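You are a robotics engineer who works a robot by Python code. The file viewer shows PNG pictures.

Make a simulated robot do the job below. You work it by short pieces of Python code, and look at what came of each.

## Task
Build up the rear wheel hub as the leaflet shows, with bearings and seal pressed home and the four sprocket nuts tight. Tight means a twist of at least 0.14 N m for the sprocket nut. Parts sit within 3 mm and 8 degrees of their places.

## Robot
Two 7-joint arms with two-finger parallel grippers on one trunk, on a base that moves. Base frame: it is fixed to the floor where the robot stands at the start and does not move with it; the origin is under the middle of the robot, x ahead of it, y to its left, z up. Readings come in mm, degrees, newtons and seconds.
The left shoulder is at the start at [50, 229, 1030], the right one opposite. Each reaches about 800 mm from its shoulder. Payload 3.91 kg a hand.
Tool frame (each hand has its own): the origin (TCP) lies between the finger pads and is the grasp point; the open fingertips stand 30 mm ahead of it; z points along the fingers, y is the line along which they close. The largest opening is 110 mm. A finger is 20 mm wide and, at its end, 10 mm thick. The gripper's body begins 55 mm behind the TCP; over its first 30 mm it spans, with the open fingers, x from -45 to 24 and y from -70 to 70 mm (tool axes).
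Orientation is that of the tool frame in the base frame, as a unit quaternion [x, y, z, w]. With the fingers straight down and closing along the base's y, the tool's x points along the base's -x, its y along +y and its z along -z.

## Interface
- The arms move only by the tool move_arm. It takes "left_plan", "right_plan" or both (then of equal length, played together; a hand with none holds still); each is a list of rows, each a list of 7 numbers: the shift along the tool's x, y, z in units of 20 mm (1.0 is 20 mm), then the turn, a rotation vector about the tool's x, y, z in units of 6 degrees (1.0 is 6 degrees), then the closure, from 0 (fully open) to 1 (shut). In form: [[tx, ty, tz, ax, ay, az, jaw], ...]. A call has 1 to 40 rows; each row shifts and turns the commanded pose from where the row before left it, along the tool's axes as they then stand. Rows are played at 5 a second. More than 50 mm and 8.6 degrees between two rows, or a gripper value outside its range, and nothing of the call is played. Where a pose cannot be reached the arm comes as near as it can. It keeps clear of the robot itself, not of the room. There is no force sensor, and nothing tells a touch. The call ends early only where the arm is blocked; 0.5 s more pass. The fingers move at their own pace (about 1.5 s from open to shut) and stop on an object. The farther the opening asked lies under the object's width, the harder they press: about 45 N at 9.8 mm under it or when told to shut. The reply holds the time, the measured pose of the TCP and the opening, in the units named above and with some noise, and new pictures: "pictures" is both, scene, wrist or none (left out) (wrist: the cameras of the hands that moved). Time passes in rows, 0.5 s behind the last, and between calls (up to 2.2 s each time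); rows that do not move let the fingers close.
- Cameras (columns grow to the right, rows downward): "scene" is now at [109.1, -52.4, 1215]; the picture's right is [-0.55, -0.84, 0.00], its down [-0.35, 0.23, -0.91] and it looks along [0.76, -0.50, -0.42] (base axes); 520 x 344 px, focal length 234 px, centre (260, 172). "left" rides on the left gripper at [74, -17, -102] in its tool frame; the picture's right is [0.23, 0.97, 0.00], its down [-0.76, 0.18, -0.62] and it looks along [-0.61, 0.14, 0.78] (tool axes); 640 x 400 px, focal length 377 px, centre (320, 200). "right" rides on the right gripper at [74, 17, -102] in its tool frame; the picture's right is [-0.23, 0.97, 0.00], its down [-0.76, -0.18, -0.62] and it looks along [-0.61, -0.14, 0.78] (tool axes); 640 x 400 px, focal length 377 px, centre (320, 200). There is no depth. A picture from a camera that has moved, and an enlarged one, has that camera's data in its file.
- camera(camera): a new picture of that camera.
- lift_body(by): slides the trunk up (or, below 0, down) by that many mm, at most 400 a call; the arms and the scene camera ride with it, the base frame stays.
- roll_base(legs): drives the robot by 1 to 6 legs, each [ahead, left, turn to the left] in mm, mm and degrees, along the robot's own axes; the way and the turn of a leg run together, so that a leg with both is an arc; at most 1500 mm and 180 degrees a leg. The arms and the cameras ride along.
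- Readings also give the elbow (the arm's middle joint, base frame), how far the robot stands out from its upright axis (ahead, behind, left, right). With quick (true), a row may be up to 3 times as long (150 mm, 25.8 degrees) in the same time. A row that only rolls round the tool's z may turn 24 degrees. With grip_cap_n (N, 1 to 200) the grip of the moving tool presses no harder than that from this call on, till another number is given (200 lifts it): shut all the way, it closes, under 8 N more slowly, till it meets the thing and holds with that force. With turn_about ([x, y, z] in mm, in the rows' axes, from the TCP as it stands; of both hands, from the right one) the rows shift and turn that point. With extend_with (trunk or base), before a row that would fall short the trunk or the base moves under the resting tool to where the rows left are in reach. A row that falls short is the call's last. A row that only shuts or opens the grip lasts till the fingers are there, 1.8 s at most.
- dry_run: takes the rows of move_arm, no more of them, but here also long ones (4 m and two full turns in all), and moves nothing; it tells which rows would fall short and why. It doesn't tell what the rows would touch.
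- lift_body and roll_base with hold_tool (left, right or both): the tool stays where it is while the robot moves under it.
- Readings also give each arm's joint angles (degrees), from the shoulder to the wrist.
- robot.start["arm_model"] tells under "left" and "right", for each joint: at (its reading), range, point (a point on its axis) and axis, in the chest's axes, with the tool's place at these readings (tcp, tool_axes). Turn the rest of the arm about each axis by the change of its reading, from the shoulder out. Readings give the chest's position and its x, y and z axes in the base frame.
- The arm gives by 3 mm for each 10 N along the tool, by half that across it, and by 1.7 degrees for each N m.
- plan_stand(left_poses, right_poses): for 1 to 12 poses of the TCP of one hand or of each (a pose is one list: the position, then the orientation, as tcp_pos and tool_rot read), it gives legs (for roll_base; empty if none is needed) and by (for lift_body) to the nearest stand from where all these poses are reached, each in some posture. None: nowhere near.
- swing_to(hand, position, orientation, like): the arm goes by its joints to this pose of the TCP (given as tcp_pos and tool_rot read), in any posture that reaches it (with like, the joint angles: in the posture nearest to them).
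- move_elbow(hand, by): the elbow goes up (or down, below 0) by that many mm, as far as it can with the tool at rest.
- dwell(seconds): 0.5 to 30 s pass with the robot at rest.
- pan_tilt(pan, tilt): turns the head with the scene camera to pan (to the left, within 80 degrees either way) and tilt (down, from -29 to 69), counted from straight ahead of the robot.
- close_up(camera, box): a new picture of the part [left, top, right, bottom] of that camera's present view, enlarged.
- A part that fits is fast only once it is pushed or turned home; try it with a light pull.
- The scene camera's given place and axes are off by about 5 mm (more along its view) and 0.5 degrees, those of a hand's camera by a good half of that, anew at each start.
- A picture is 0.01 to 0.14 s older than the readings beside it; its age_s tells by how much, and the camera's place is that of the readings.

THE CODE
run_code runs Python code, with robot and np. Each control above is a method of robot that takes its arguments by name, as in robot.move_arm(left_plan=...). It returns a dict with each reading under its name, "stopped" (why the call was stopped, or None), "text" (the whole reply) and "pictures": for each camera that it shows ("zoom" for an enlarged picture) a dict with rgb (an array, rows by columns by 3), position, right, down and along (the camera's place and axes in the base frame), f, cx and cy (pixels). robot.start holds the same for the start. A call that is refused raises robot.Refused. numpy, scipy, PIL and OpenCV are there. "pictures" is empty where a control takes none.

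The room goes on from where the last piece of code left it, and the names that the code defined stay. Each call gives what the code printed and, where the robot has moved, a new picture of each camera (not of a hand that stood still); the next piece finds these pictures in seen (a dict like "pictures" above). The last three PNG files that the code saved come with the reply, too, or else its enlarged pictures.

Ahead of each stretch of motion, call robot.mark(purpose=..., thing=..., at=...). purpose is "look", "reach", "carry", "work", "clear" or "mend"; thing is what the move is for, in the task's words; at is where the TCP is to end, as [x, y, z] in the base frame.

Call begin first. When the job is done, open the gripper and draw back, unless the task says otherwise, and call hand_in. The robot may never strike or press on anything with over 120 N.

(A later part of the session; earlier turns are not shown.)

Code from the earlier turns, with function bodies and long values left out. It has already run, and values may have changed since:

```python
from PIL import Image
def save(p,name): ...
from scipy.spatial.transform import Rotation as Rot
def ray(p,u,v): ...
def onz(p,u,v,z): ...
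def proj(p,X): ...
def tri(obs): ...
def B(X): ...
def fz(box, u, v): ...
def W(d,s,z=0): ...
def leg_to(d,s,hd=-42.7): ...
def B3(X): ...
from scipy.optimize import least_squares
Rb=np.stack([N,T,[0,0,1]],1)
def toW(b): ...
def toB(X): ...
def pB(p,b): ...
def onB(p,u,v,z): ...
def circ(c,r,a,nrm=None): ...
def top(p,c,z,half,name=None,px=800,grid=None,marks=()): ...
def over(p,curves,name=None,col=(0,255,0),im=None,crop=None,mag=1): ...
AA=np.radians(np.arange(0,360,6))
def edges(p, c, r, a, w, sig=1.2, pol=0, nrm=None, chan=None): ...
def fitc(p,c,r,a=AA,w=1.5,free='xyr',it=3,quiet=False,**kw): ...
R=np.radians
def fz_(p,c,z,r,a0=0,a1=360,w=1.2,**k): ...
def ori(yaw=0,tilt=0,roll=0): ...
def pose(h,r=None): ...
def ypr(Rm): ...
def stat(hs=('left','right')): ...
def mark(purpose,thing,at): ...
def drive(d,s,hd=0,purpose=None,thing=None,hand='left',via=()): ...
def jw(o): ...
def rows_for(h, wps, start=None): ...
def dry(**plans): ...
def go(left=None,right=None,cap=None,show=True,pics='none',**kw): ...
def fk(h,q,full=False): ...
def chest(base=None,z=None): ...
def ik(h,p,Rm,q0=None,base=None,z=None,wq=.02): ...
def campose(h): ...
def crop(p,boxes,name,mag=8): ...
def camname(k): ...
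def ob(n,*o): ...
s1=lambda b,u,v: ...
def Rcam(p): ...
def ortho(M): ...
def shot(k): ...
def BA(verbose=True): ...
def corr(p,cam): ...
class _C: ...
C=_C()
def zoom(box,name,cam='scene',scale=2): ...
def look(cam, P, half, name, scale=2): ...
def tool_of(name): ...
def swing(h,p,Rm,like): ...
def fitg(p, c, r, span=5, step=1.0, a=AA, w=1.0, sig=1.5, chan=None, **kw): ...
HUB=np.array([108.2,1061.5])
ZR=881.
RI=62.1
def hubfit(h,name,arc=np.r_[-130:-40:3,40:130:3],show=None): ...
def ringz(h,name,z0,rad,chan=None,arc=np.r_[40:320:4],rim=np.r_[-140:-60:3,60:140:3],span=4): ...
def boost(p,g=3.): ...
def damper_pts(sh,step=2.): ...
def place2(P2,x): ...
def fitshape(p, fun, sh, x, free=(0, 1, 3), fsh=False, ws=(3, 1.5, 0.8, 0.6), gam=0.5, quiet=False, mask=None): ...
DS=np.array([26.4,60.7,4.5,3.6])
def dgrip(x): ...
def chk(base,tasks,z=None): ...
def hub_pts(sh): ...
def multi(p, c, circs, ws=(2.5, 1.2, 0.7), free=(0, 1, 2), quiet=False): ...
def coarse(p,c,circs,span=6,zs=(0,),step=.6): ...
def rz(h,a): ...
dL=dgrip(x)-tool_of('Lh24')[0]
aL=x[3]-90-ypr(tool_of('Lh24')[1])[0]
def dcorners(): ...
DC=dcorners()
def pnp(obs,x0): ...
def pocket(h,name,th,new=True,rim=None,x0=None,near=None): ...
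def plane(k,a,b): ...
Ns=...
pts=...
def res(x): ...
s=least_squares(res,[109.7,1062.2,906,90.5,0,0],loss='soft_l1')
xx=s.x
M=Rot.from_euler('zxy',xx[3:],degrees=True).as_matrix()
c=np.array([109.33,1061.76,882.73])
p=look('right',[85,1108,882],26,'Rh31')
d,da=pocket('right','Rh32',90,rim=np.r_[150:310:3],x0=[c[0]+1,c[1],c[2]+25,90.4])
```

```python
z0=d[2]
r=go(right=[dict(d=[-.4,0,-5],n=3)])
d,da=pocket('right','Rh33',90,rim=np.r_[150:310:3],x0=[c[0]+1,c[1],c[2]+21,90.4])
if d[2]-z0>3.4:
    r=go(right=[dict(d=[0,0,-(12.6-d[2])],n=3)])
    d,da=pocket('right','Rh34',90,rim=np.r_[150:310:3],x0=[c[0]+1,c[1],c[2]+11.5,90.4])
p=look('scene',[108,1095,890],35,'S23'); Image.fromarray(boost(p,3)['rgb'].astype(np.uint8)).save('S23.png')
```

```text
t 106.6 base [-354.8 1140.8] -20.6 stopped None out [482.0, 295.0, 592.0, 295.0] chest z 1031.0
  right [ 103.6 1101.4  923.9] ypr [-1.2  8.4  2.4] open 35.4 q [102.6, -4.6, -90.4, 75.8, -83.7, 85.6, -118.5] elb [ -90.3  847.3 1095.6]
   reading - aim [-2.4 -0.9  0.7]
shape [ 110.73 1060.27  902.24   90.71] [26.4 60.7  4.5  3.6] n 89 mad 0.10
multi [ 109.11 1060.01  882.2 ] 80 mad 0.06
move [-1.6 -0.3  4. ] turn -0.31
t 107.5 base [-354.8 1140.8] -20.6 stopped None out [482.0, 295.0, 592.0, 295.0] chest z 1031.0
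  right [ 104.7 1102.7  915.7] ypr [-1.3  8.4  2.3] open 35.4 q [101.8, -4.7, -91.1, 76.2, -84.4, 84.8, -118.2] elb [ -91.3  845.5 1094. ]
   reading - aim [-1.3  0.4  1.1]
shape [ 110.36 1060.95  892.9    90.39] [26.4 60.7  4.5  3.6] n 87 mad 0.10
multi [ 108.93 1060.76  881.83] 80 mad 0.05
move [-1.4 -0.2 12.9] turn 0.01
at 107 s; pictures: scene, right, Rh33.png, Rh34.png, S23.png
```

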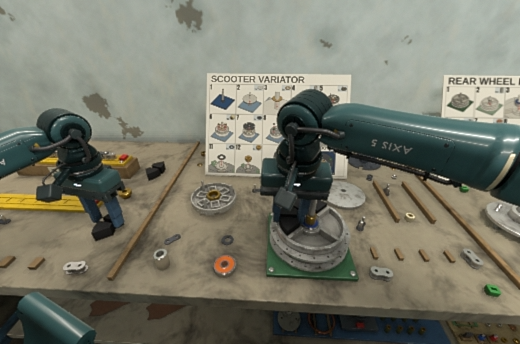

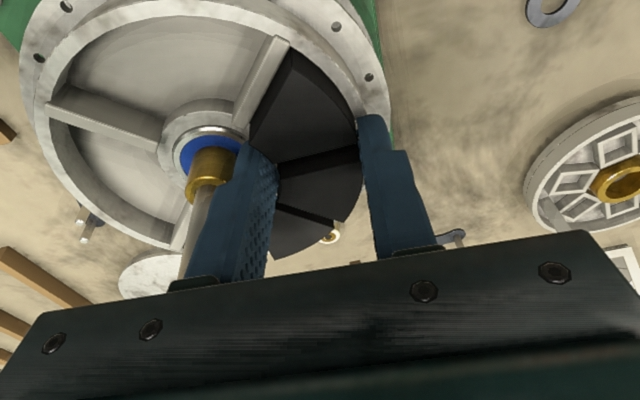

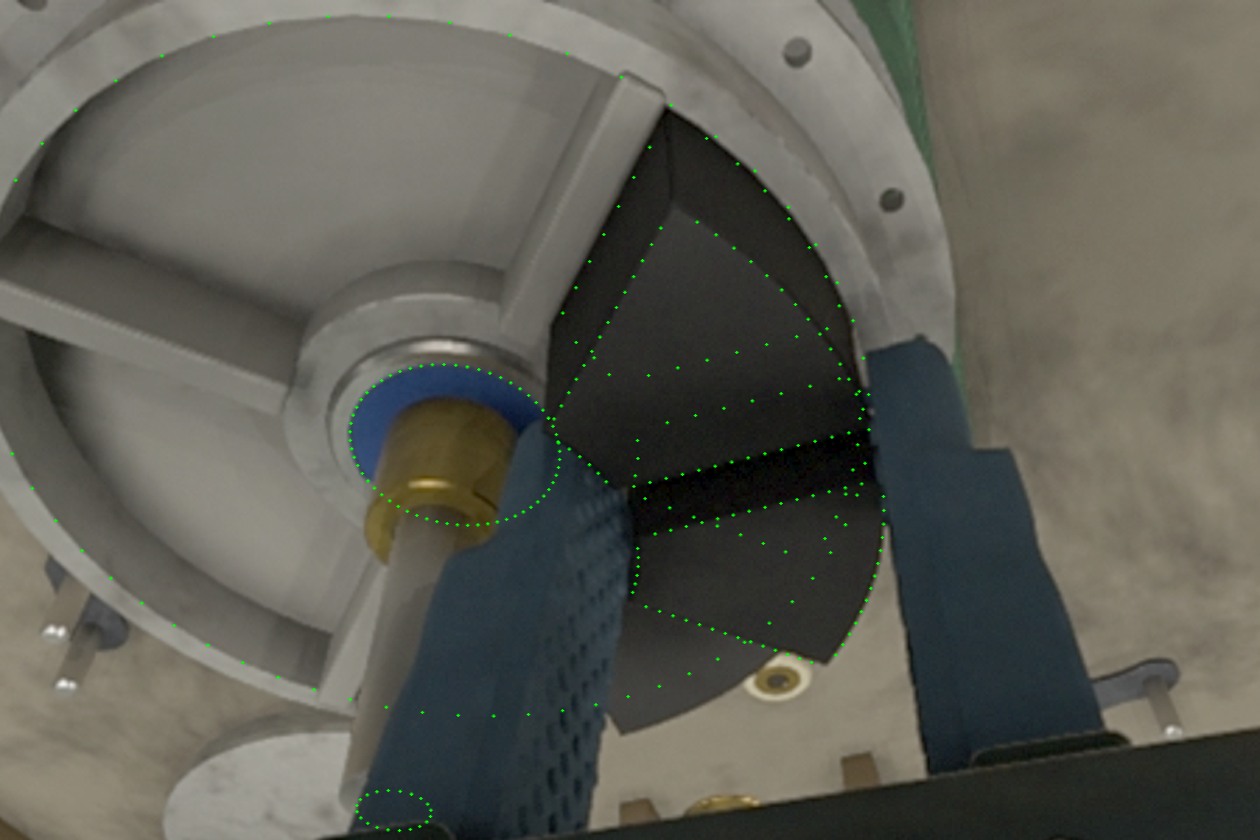

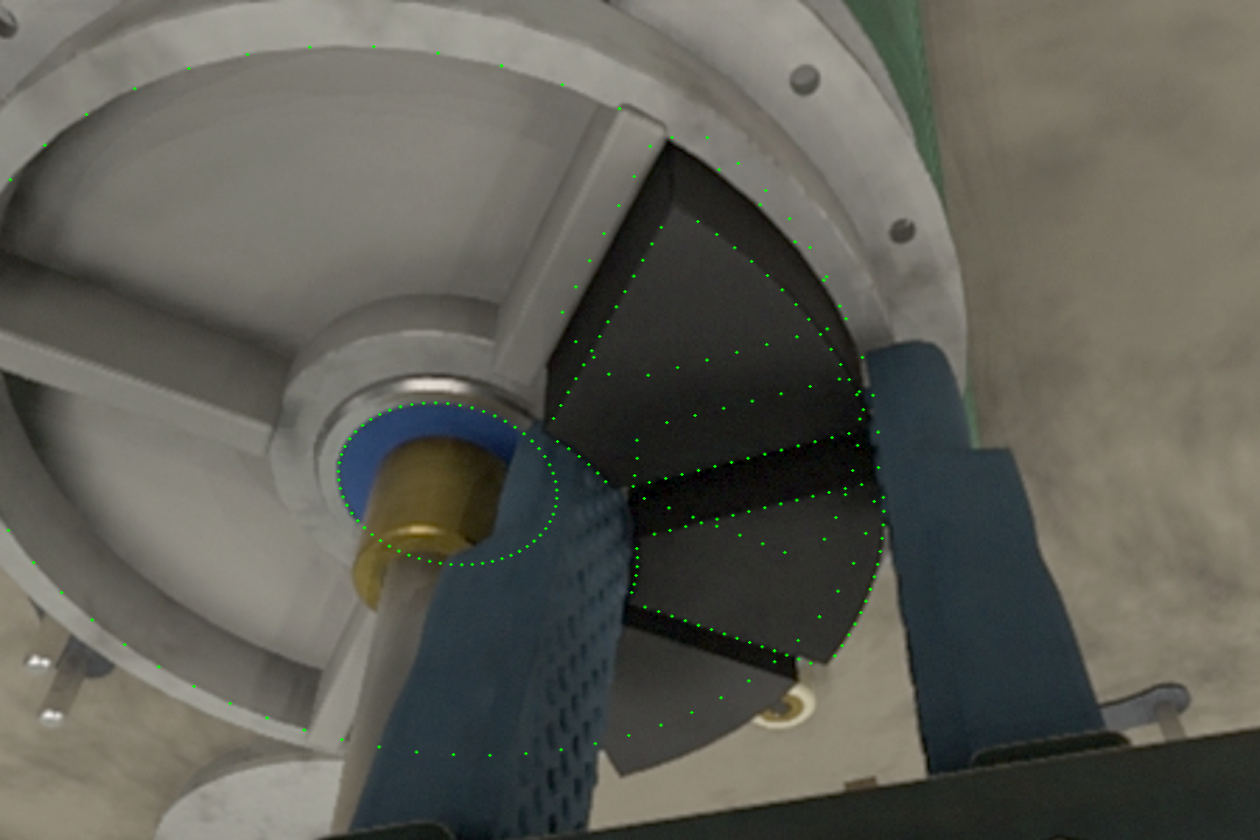

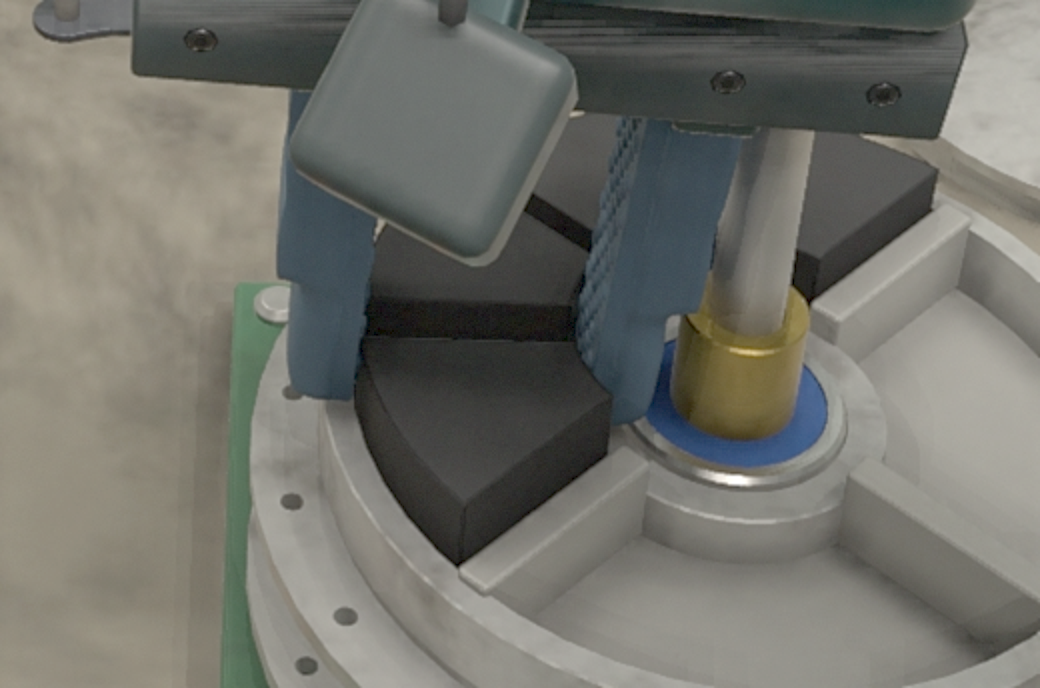

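```python
mark('clear','damper',[100,800,1010])
r=go(left=[dict(d=[dL[0],dL[1],-2.3],n=1,R=rz('left',aL),o=42),dict(n=1,o=0)],right=[dict(n=2,o=40.5)],cap=25)
r=go(left=[dict(d=[0,0,20],n=2),dict(d=[0,-20,60],n=2)],right=[dict(d=[0,1,14],n=2),dict(d=[0,2,64],n=2)],show=False)
look('right',[108,1075,890],70,'Rh35')
mark('carry','damper',[66,1061,913])
PRr=[dict(p=[100,800,1010],R=ori(0),v=40,o=70)]
PL=[dict(p=[80,1200,995],R=ori(65),n=10),dict(p=[64,1075,990],R=ori(90.4),n=4),dict(p=[64,1060,972],n=1),dict(p=[64.3,1060.3,932],n=3)]
dry(left=PL,right=PRr); r=go(left=PL,right=PRr)
d,da=pocket('left','Lh25',180,rim=np.r_[-130:0:3])
```

```text
t 108.5 base [-354.8 1140.8] -20.6 stopped None out [482.0, 295.0, 593.0, 295.0] chest z 1031.0
  left [ 124.7 1495.9  864.1] ypr [-10.8  -0.1   0.1] open 35.4 q [122.3, 98.5, -114.5, 108.8, -91.9, 98.8, -159.4] elb [-140.6 1630.9 1009.8]
  right [ 104.8 1103.   915.5] ypr [-1.1  8.4  2.3] open 40.4 q [101.8, -4.7, -91.1, 76.1, -84.4, 84.8, -118.2] elb [ -91.3  845.5 1094. ]
   reading - aim [-0.4  0.5 -0.1]
   reading - aim [-1.2  0.7  0.9]
18 rows: every row is in reach
t 113.7 base [-354.8 1140.8] -20.6 stopped None out [590.0, 295.0, 405.0, 414.0] chest z 1032.3
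  left [  64.6 1059.2  931.2] ypr [90.6  0.1 -0.2] open 34.9 q [122.1, 24.5, -112.5, 102.9, -63.0, 76.9, 0.4] elb [  45.9 1354.1 1178. ]
  right [  98.3  799.5 1012.9] ypr [ 0.1  0.  -0.1] open 70.4 q [107.4, 26.5, -87.1, 69.2, -79.0, 105.3, -155.9] elb [-170.8  694.5 1119.9]
   reading - aim [ 0.3 -1.1 -0.8]
   reading - aim [-1.7 -0.5  2.9]
shape [ 106.08 1060.23  908.87  180.96] [26.4 60.7  4.5  3.6] n 88 mad 0.09
multi [ 106.07 1061.41  880.54] 34 mad 0.04
move [-0.   1.2 -4.3] turn -0.56
at 114 s; pictures: scene, right, left, Rh35.png, Lh25.png
```

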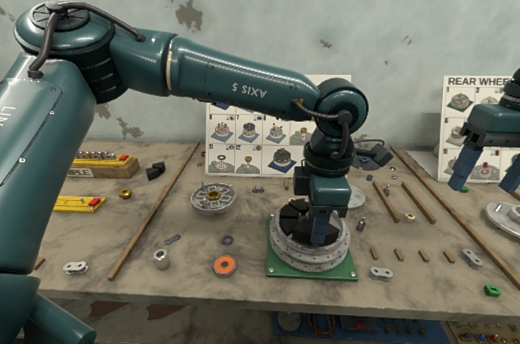

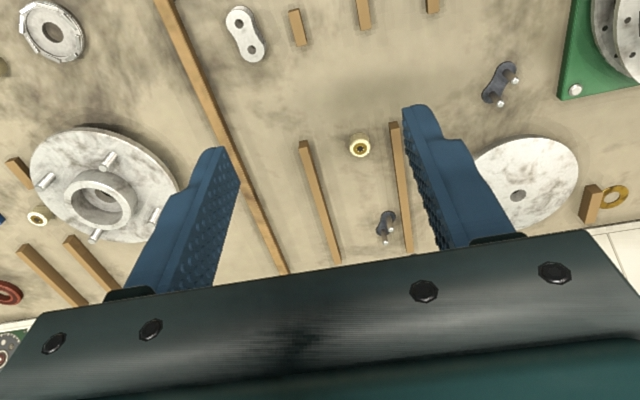

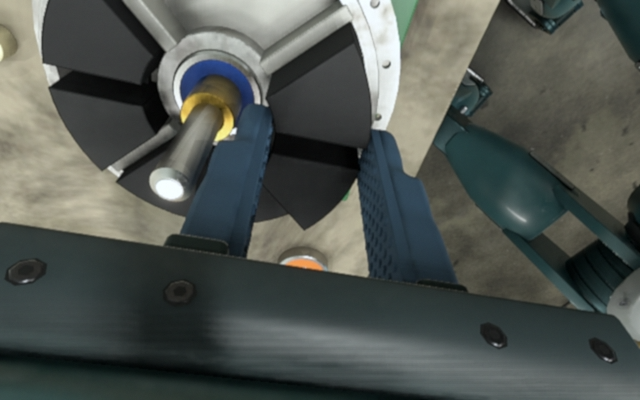

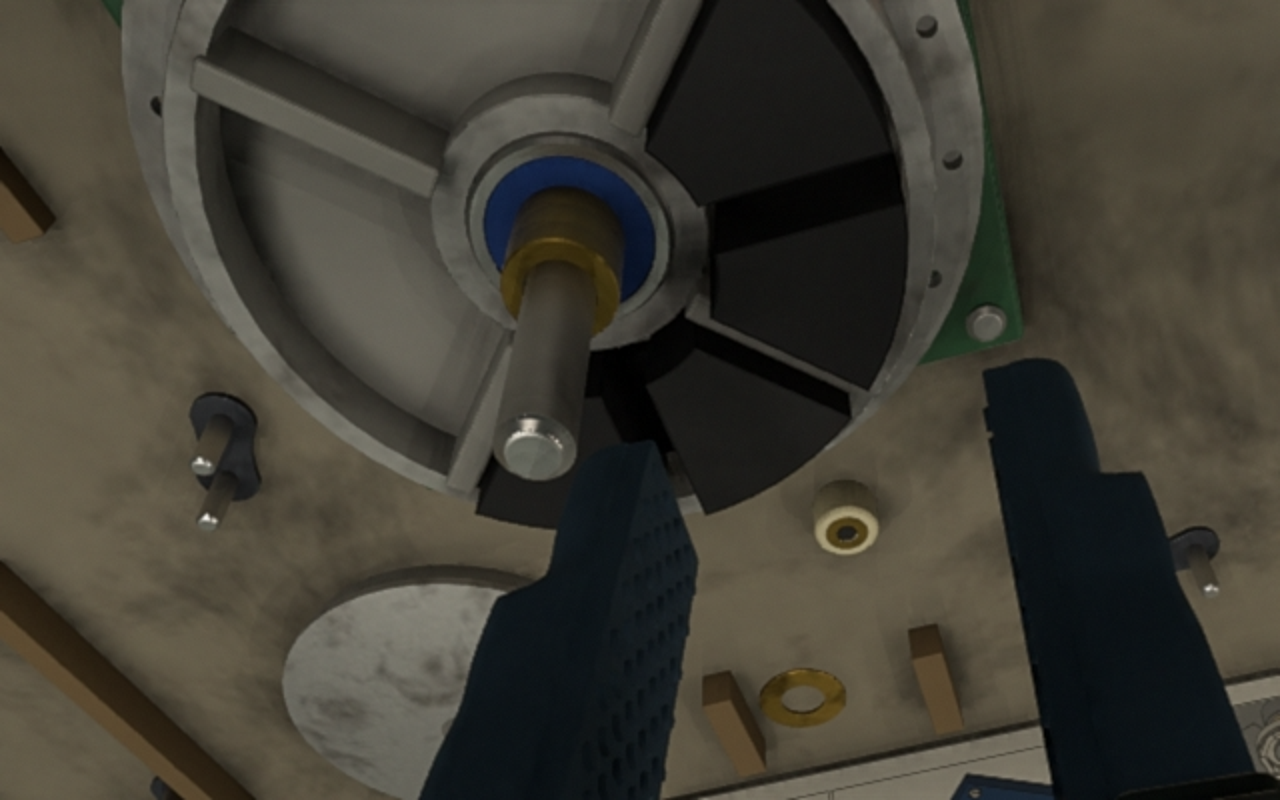

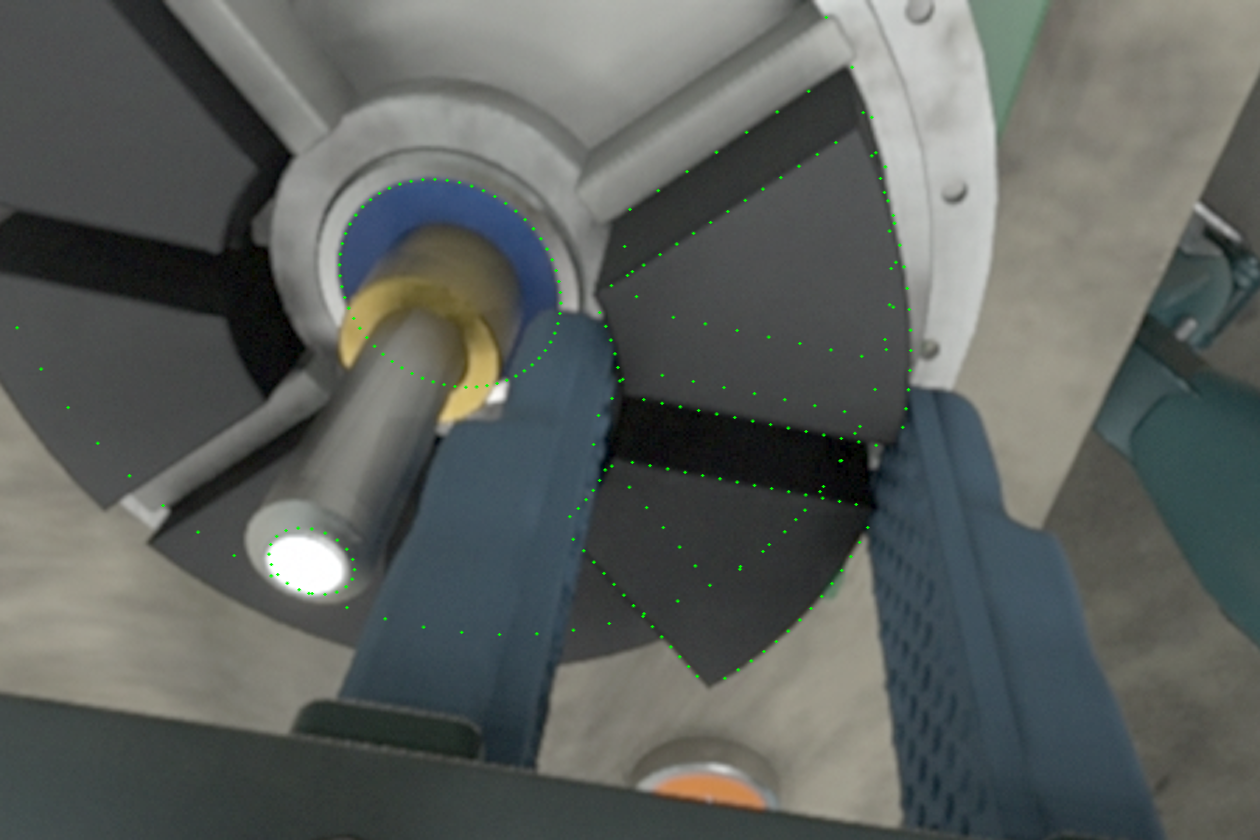

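```python
def pocket(h,name,th,new=True,rim=None,x0=None,near=None,outer=()):
    p=zoom([20,0,620,375],name,h) if new else C[name]; t,Rt=tool_of(name); yaw=ypr(Rt)[0]
    g=t+Rt@[0,0,21.3]
    x,_=fitshape(p,damper_pts,DS,x0 if x0 is not None else [g[0]-42.4*np.cos(R(th)),g[1]-42.4*np.sin(R(th)),g[2],th],free=(0,1,2,3),ws=(2,1.2,.8,.6))
    camdir=yaw+180
    near=[a for a in np.arange(camdir-80,camdir+80,4) if abs((a-th+180)%360-180)>55] if near is None else near
    cs=[(15.3,-2.05,near,[-1,0,1]),(3.9,61.7,np.arange(0,360,10),None)]
    if len(rim): cs.append((RI,0,rim,None))
    if len(outer): cs.append((67.1,-.6,outer,None))
    c=multi(p,coarse(p,[HUB[0],HUB[1],ZR],cs,zs=(-2,0,2)),cs,ws=(1.,.7,.5))
    P2=damper_pts(DS)[0]
    over(boost(p,2.6),[place2(P2,x)[0],place2(P2,x-[0,0,24,0])[0][::2],circ(c,RI,AA),circ(c+[0,0,-.6],67.1,AA),circ(c+[0,0,-2.05],15.3,AA),circ(c+[0,0,61.7],4,AA[::3])],name,crop=(100,0,1000,600),mag=1.4)
    d=np.r_[c[:2]-x[:2],c[2]-(x[2]-24)]; da=(th+.4-x[3]+180)%360-180; print('move',d,'turn %.2f'%da); return d,da
d,da=pocket('left','Lh25',180,new=False,rim=np.r_[-133:-110:2],outer=np.r_[-160:-120:2])
for k,th,rim in (('Lh22',0,np.r_[100:260:3]),('Lh21',0,np.r_[100:260:3])): pocket('left',k,th,new=False,rim=rim)
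```

```text
shape [ 106.08 1060.23  908.87  180.96] [26.4 60.7  4.5  3.6] n 88 mad 0.09
multi [ 105.93 1061.06  881.57] 69 mad 0.08
move [-0.1  0.8 -3.3] turn -0.56
shape [ 105.86 1062.77  892.54    0.6 ] [26.4 60.7  4.5  3.6] n 86 mad 0.08
multi [ 106.   1062.02  882.02] 89 mad 0.08
move [ 0.1 -0.8 13.5] turn -0.20
shape [ 104.39 1061.54  907.47    0.59] [26.4 60.7  4.5  3.6] n 87 mad 0.09
multi [ 105.21 1060.61  881.83] 81 mad 0.07
move [ 0.8 -0.9 -1.6] turn -0.19
at 114 s; pictures: Lh25.png, Lh22.png, Lh21.png
```

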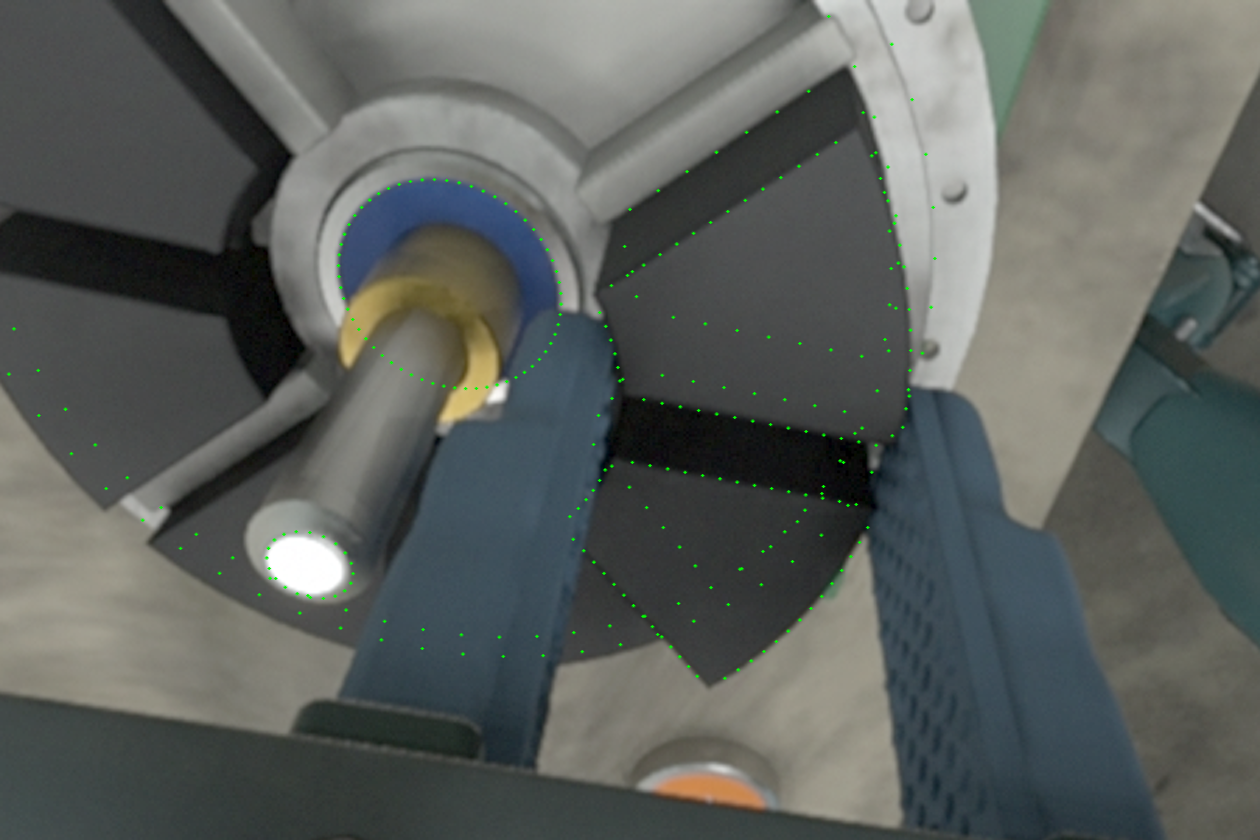

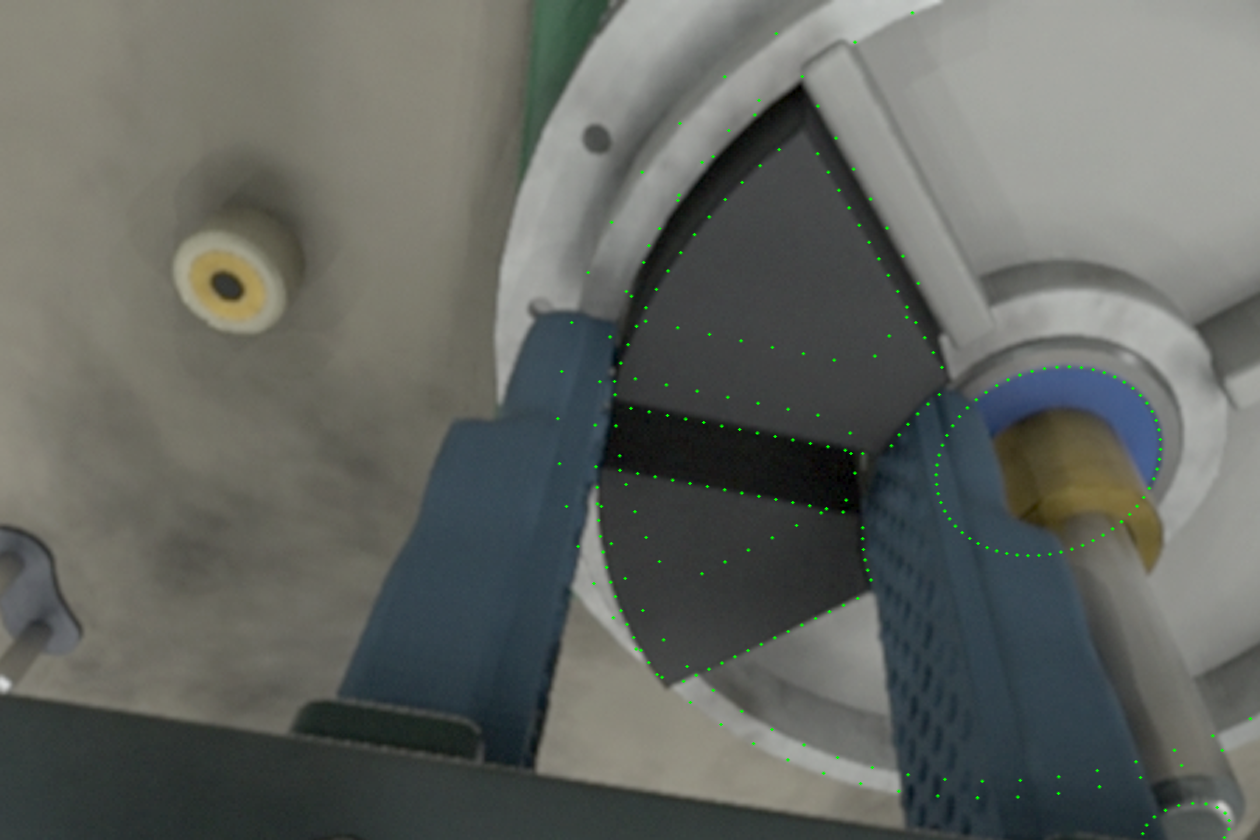

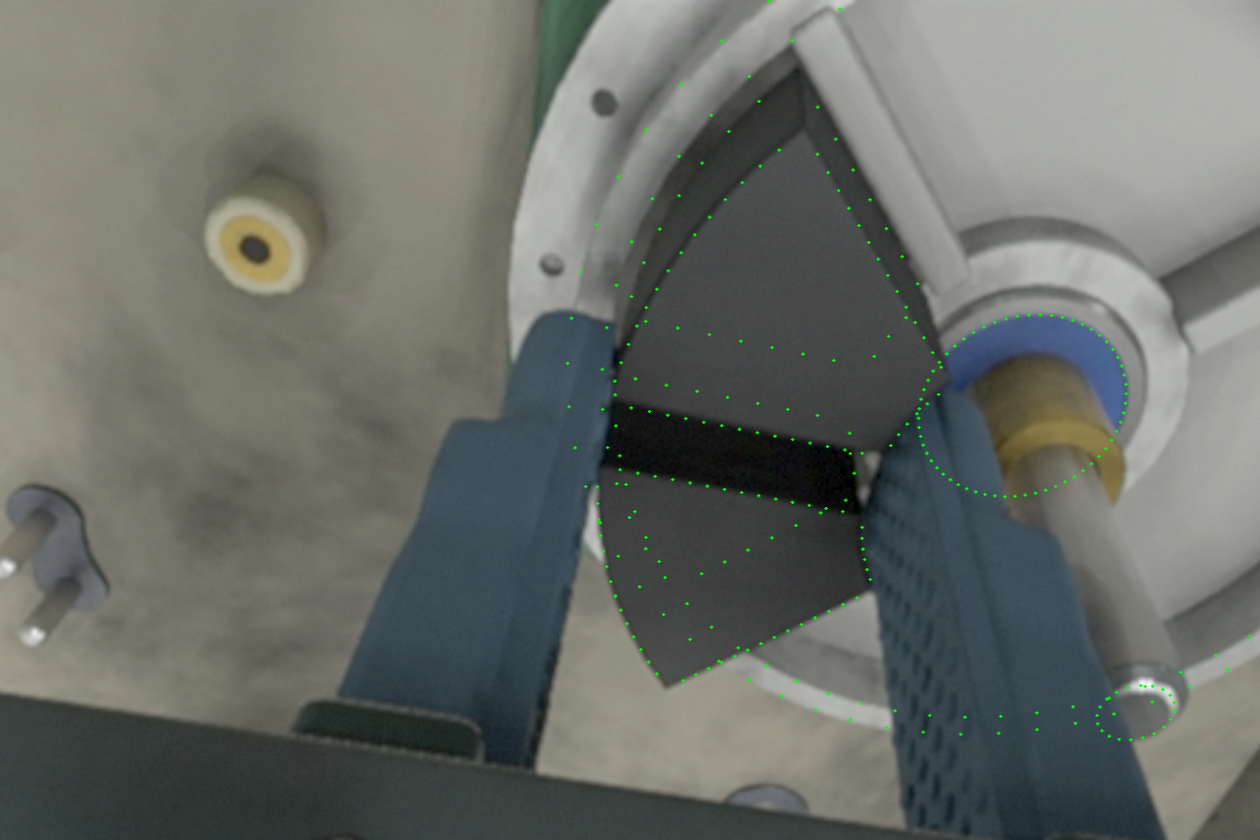

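```python
_pocket=pocket
def pocket(h,name,th,**k):
    d,da=_pocket(h,name,th,**k); u=lambda a:np.array([np.cos(R(a)),np.sin(R(a)),0])
    d=d+42.4*(u(th+.4)-u(th+.4-da)); print('   grip point move',d); return d,da
r=go(left=[dict(d=[-.2,1.5,-1.5],n=1,R=rz('left',-.5))])
d,da=pocket('left','Lh26',180,rim=np.r_[-133:-110:2],outer=np.r_[-160:-120:2])
p=look('left',[80,1035,882],26,'Lh27'); Image.fromarray(boost(p,3)['rgb'].astype(np.uint8)).save('Lh27.png')
p=look('scene',[75,1061,885],35,'S24'); Image.fromarray(boost(p,3)['rgb'].astype(np.uint8)).save('S24.png')
```

```text
t 114.2 base [-354.8 1140.8] -20.6 stopped None out [590.0, 295.0, 408.0, 414.0] chest z 1032.2
  left [  64.2 1061.8  930.6] ypr [90.1 -0.1 -0.2] open 34.9 q [122.1, 24.9, -112.5, 103.3, -63.2, 76.8, 0.0] elb [  46.2 1353.7 1179.4]
   reading - aim [ 0.1 -0.   0.1]
shape [ 104.61 1061.38  908.06  180.44] [26.4 60.7  4.5  3.6] n 90 mad 0.09
multi [ 105.03 1061.58  880.9 ] 66 mad 0.14
move [ 0.4  0.2 -3.2] turn -0.04
   grip point move [ 0.4  0.2 -3.2]
at 114 s; pictures: scene, Lh26.png, Lh27.png, S24.png
```

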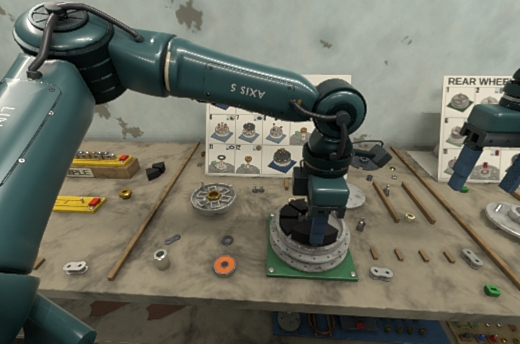

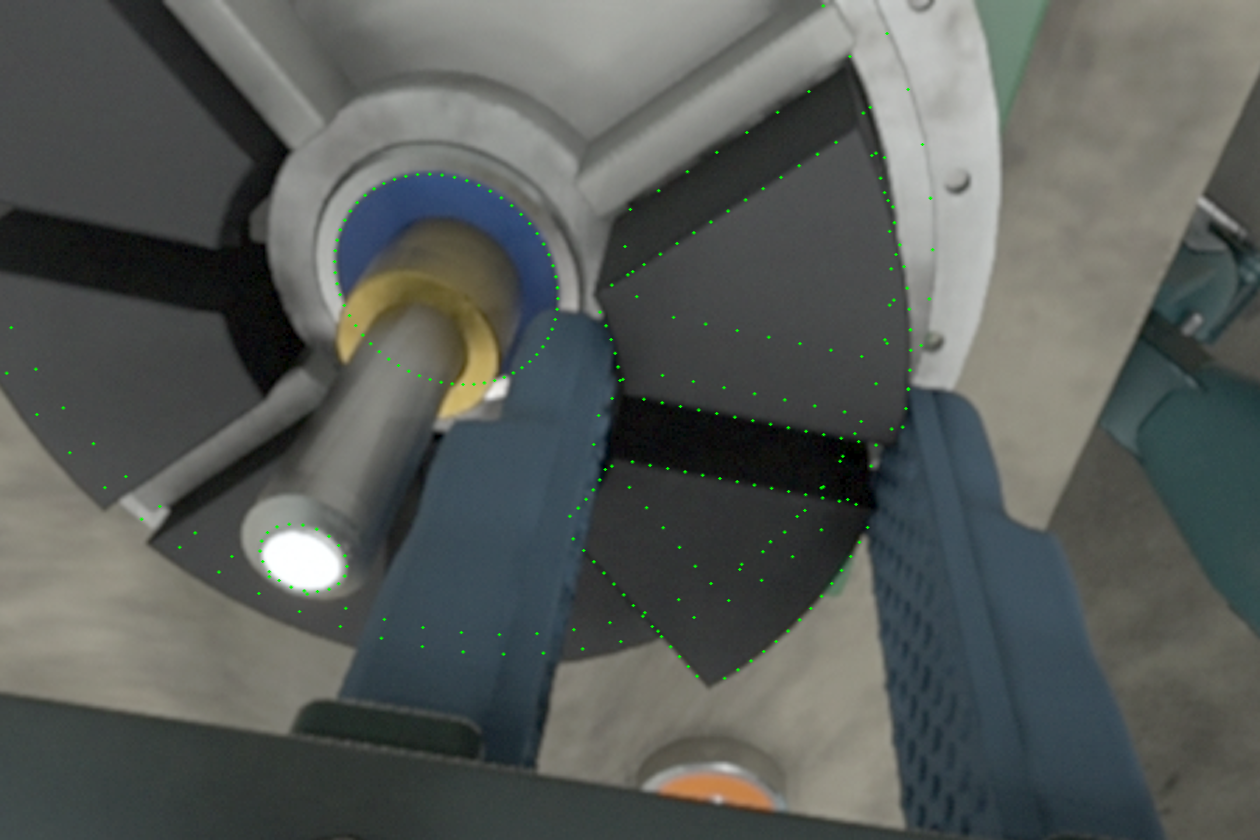

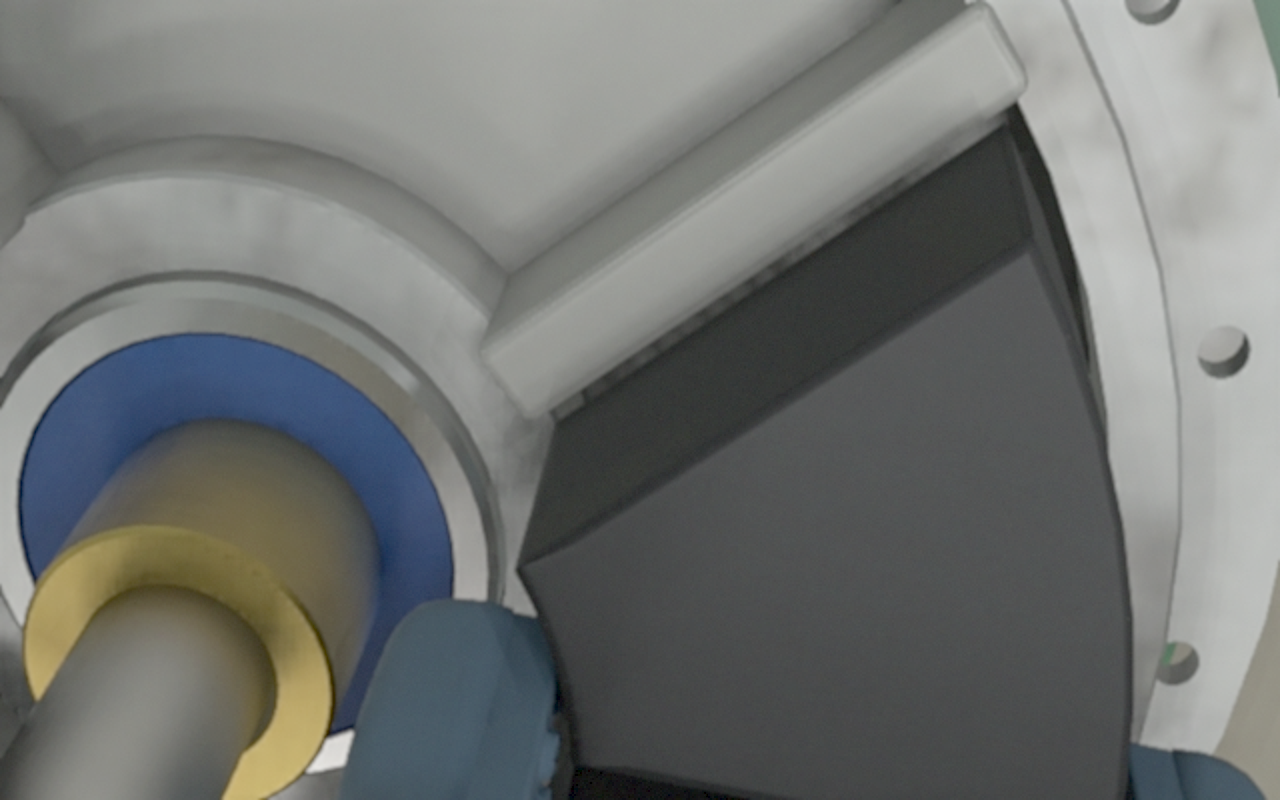

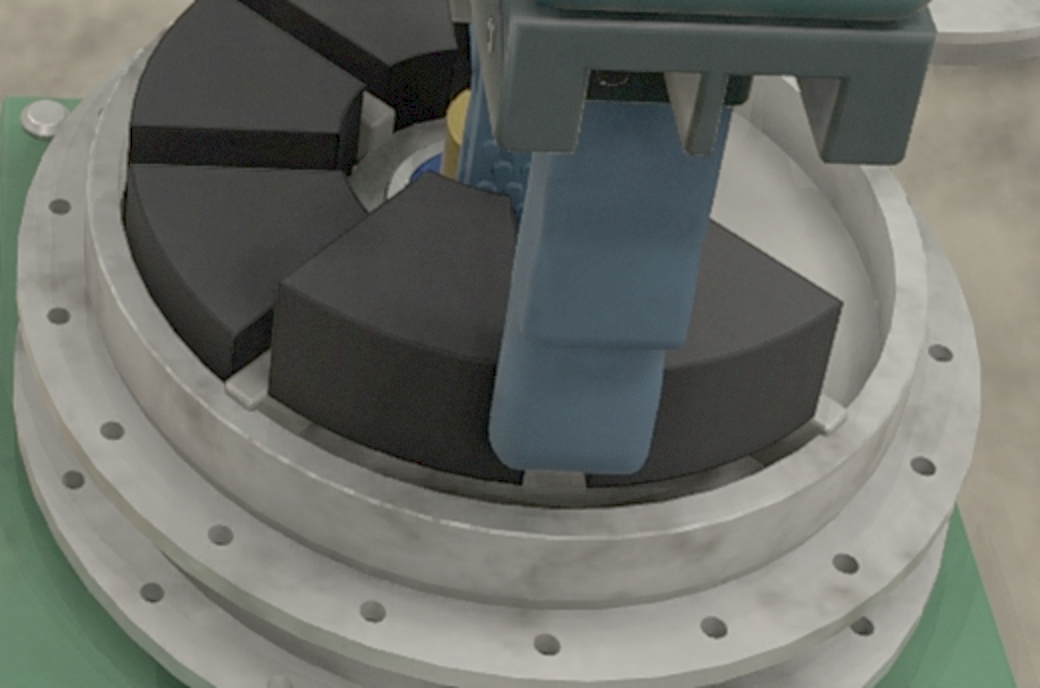

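```python
z0=d[2]
r=go(left=[dict(d=[.2,.7,-1.5],n=1),dict(d=[0,0,-5],n=2)])
d,da=pocket('left','Lh28',180,rim=np.r_[-133:-110:2],outer=np.r_[-160:-120:2])
if d[2]>1.5:
    r=go(left=[dict(d=[0,0,-(13.3-d[2])],n=3)])
    d,da=pocket('left','Lh29',180,rim=np.r_[-133:-110:2],outer=np.r_[-160:-120:2])
p=look('scene',[75,1061,885],35,'S25'); Image.fromarray(boost(p,3)['rgb'].astype(np.uint8)).save('S25.png')
```

```text
t 115.0 base [-354.8 1140.8] -20.6 stopped None out [589.0, 295.0, 408.0, 414.0] chest z 1032.9
  left [  64.8 1061.7  931.5] ypr [90.1 -0.  -0.4] open 34.9 q [122.0, 25.0, -112.6, 103.5, -63.5, 76.7, 0.1] elb [  47.6 1358.9 1179.6]
   reading - aim [ 0.5 -0.8  7.5]
shape [ 106.07 1063.11  907.61  180.37] [26.4 60.7  4.5  3.6] n 89 mad 0.08
multi [ 106.26 1061.91  882.18] 63 mad 0.07
move [ 0.2 -1.2 -1.4] turn 0.03
   grip point move [ 0.2 -1.2 -1.4]
at 115 s; pictures: scene, Lh28.png, S25.png
```

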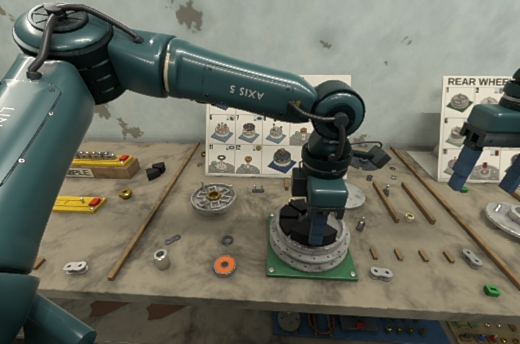

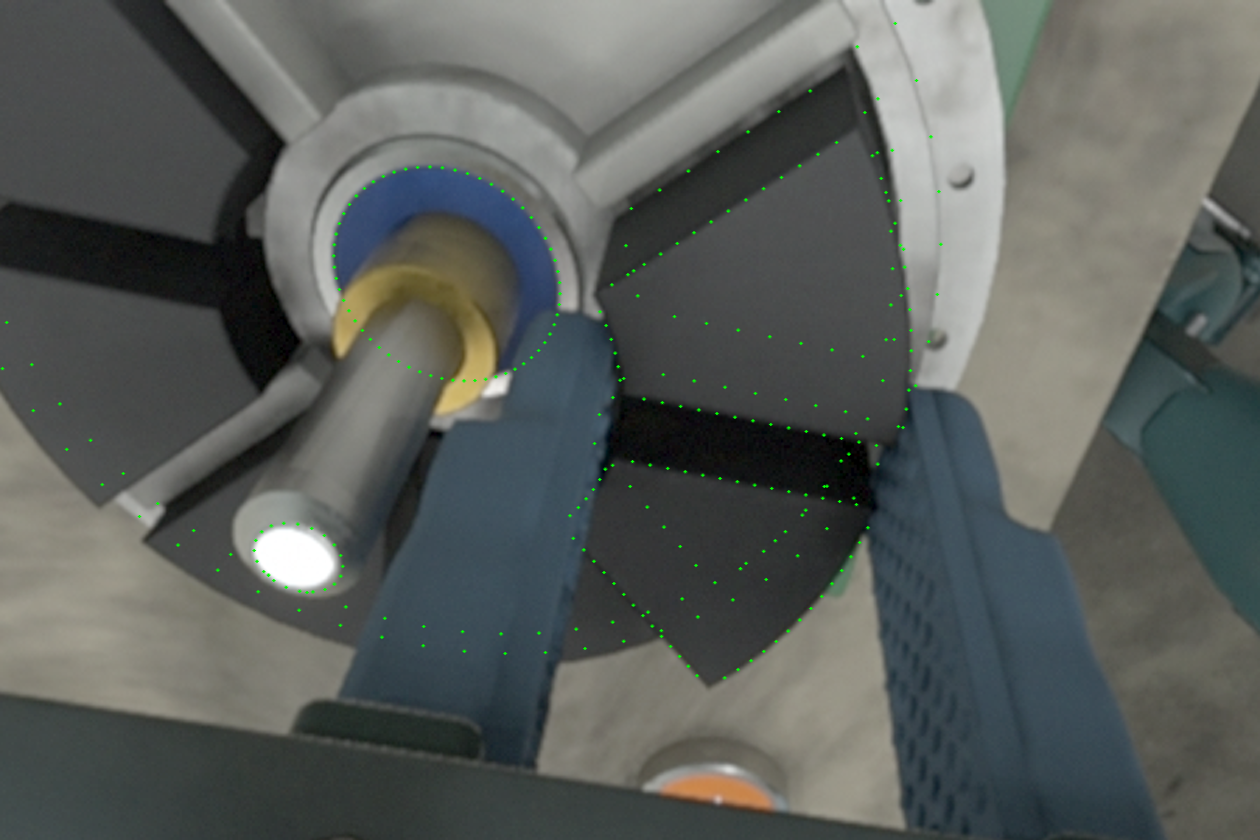

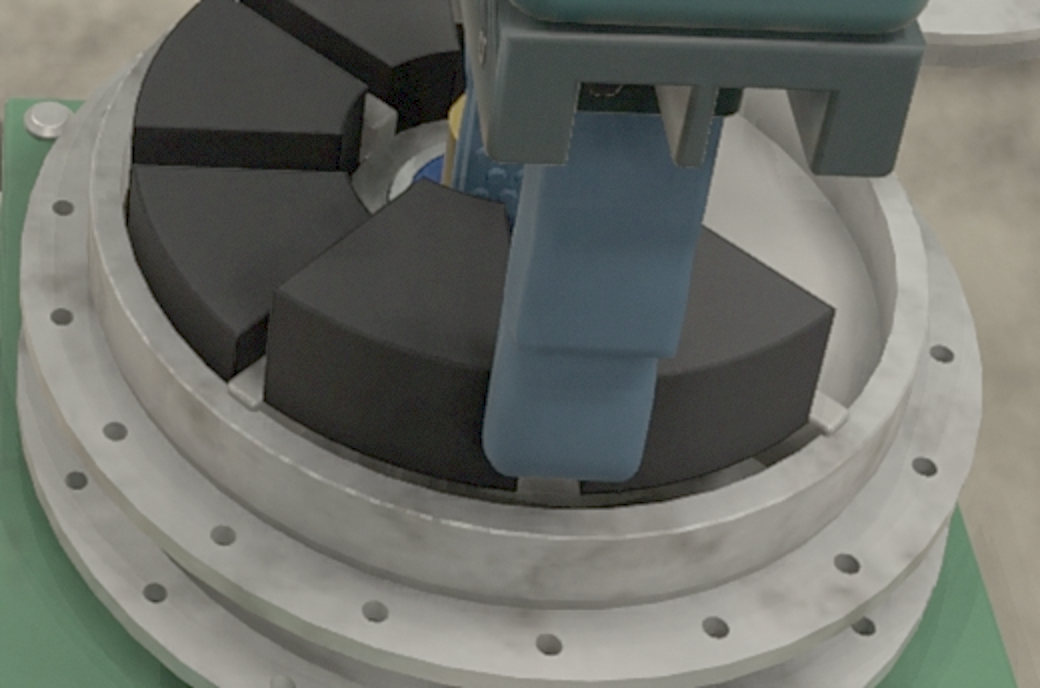

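```python
mark('mend','damper',[66,1061,913])
r=go(left=[dict(d=[0,0,3.6],n=1),dict(d=[-.3,-1.7,0],n=2),dict(n=1),dict(d=[0,0,-2.5],n=2)])
d,da=pocket('left','Lh29',180,rim=np.r_[-133:-110:2],outer=np.r_[-160:-120:2])
if d[2]>.8:
    r=go(left=[dict(d=[0,.3,-(13.3-d[2])],n=3)])
    d,da=pocket('left','Lh30',180,rim=np.r_[-133:-110:2],outer=np.r_[-160:-120:2])
p=look('scene',[75,1061,885],35,'S26'); Image.fromarray(boost(p,3)['rgb'].astype(np.uint8)).save('S26.png')
```

```text
t 116.3 base [-354.7 1140.9] -20.5 stopped None out [590.0, 295.0, 406.0, 414.0] chest z 1033.4
  left [  65.2 1061.7  931.4] ypr [90.1  0.2 -0.5] open 34.9 q [121.9, 24.6, -112.6, 103.2, -63.5, 77.1, 0.3] elb [  46.5 1353.9 1178.7]
   reading - aim [1.2 0.9 6.3]
shape [ 106.   1062.16  908.15  180.59] [26.4 60.7  4.5  3.6] n 86 mad 0.09
multi [ 105.52 1060.67  882.65] 64 mad 0.07
move [-0.5 -1.5 -1.5] turn -0.19
   grip point move [-0.5 -1.4 -1.5]
at 116 s; pictures: scene, Lh29.png, S26.png
```

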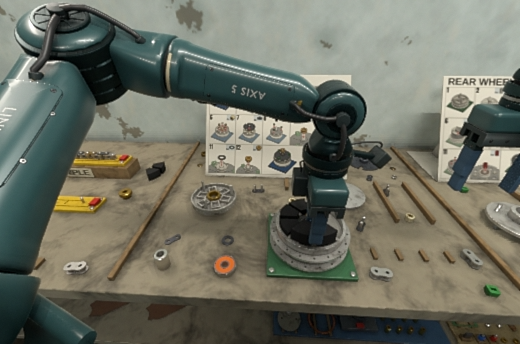

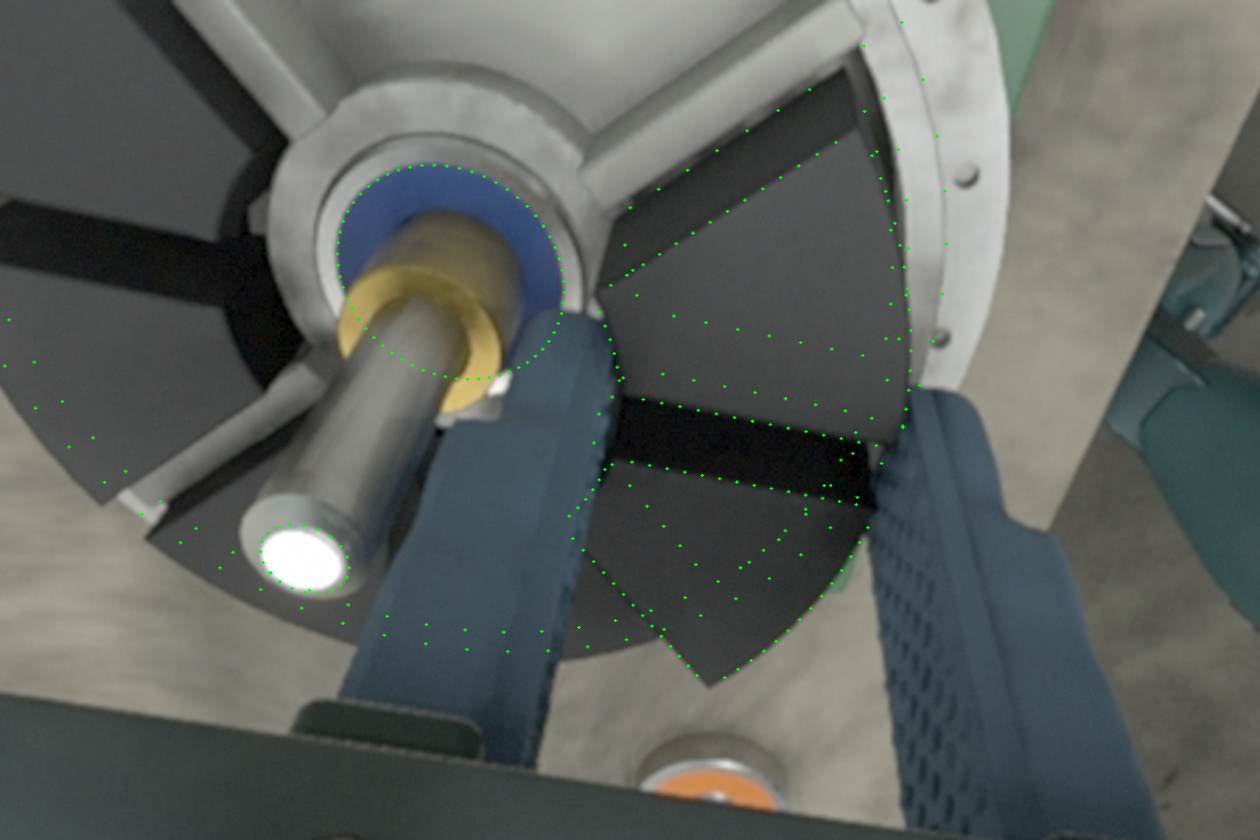

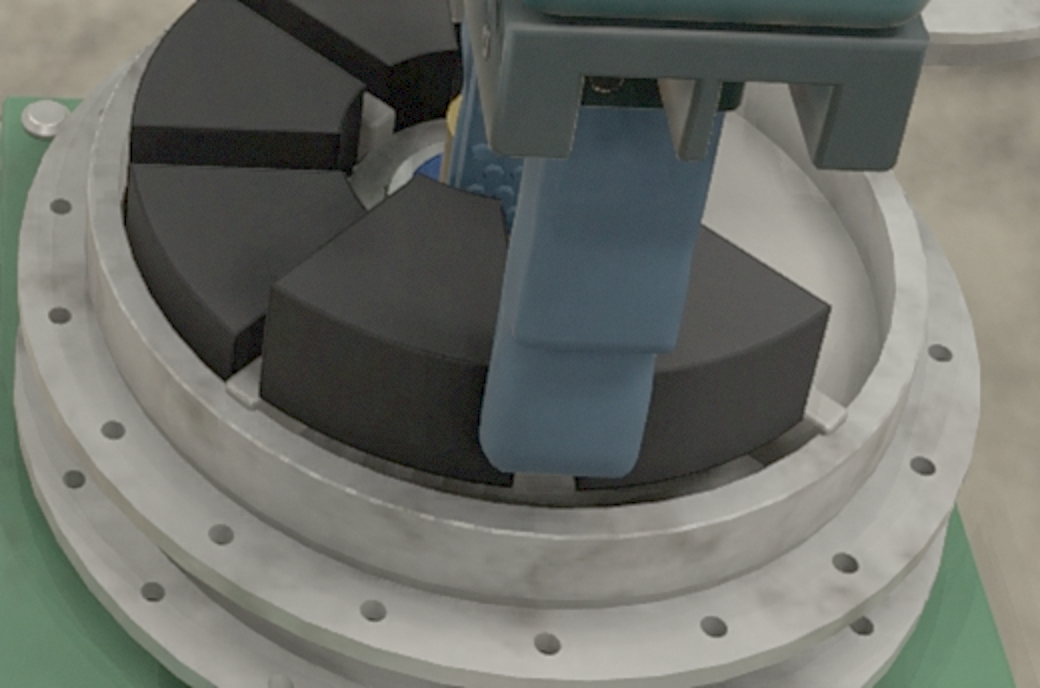

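```python
r=go(left=[dict(d=[0,0,5.6],n=3)])
d,da=pocket('left','Lh30',180,rim=np.r_[-133:-110:2],outer=np.r_[-160:-120:2])
p=look('scene',[75,1061,885],35,'S26'); Image.fromarray(boost(p,3)['rgb'].astype(np.uint8)).save('S26.png')
```

```text
t 117.3 base [-354.8 1140.8] -20.6 stopped None out [590.0, 295.0, 407.0, 414.0] chest z 1033.2
  left [  64.4 1060.5  930.9] ypr [90.1 -0.2  0.1] open 34.9 q [121.8, 24.8, -112.2, 103.1, -63.1, 77.1, 0.0] elb [  46.5 1353.9 1178.7]
   reading - aim [ 0.4 -0.3  0.2]
shape [ 105.35 1060.57  907.94  180.36] [26.4 60.7  4.5  3.6] n 90 mad 0.09
multi [ 105.98 1061.11  882.56] 66 mad 0.07
move [ 0.6  0.5 -1.4] turn 0.04
   grip point move [ 0.6  0.5 -1.4]
at 117 s; pictures: scene, Lh30.png, S26.png
```

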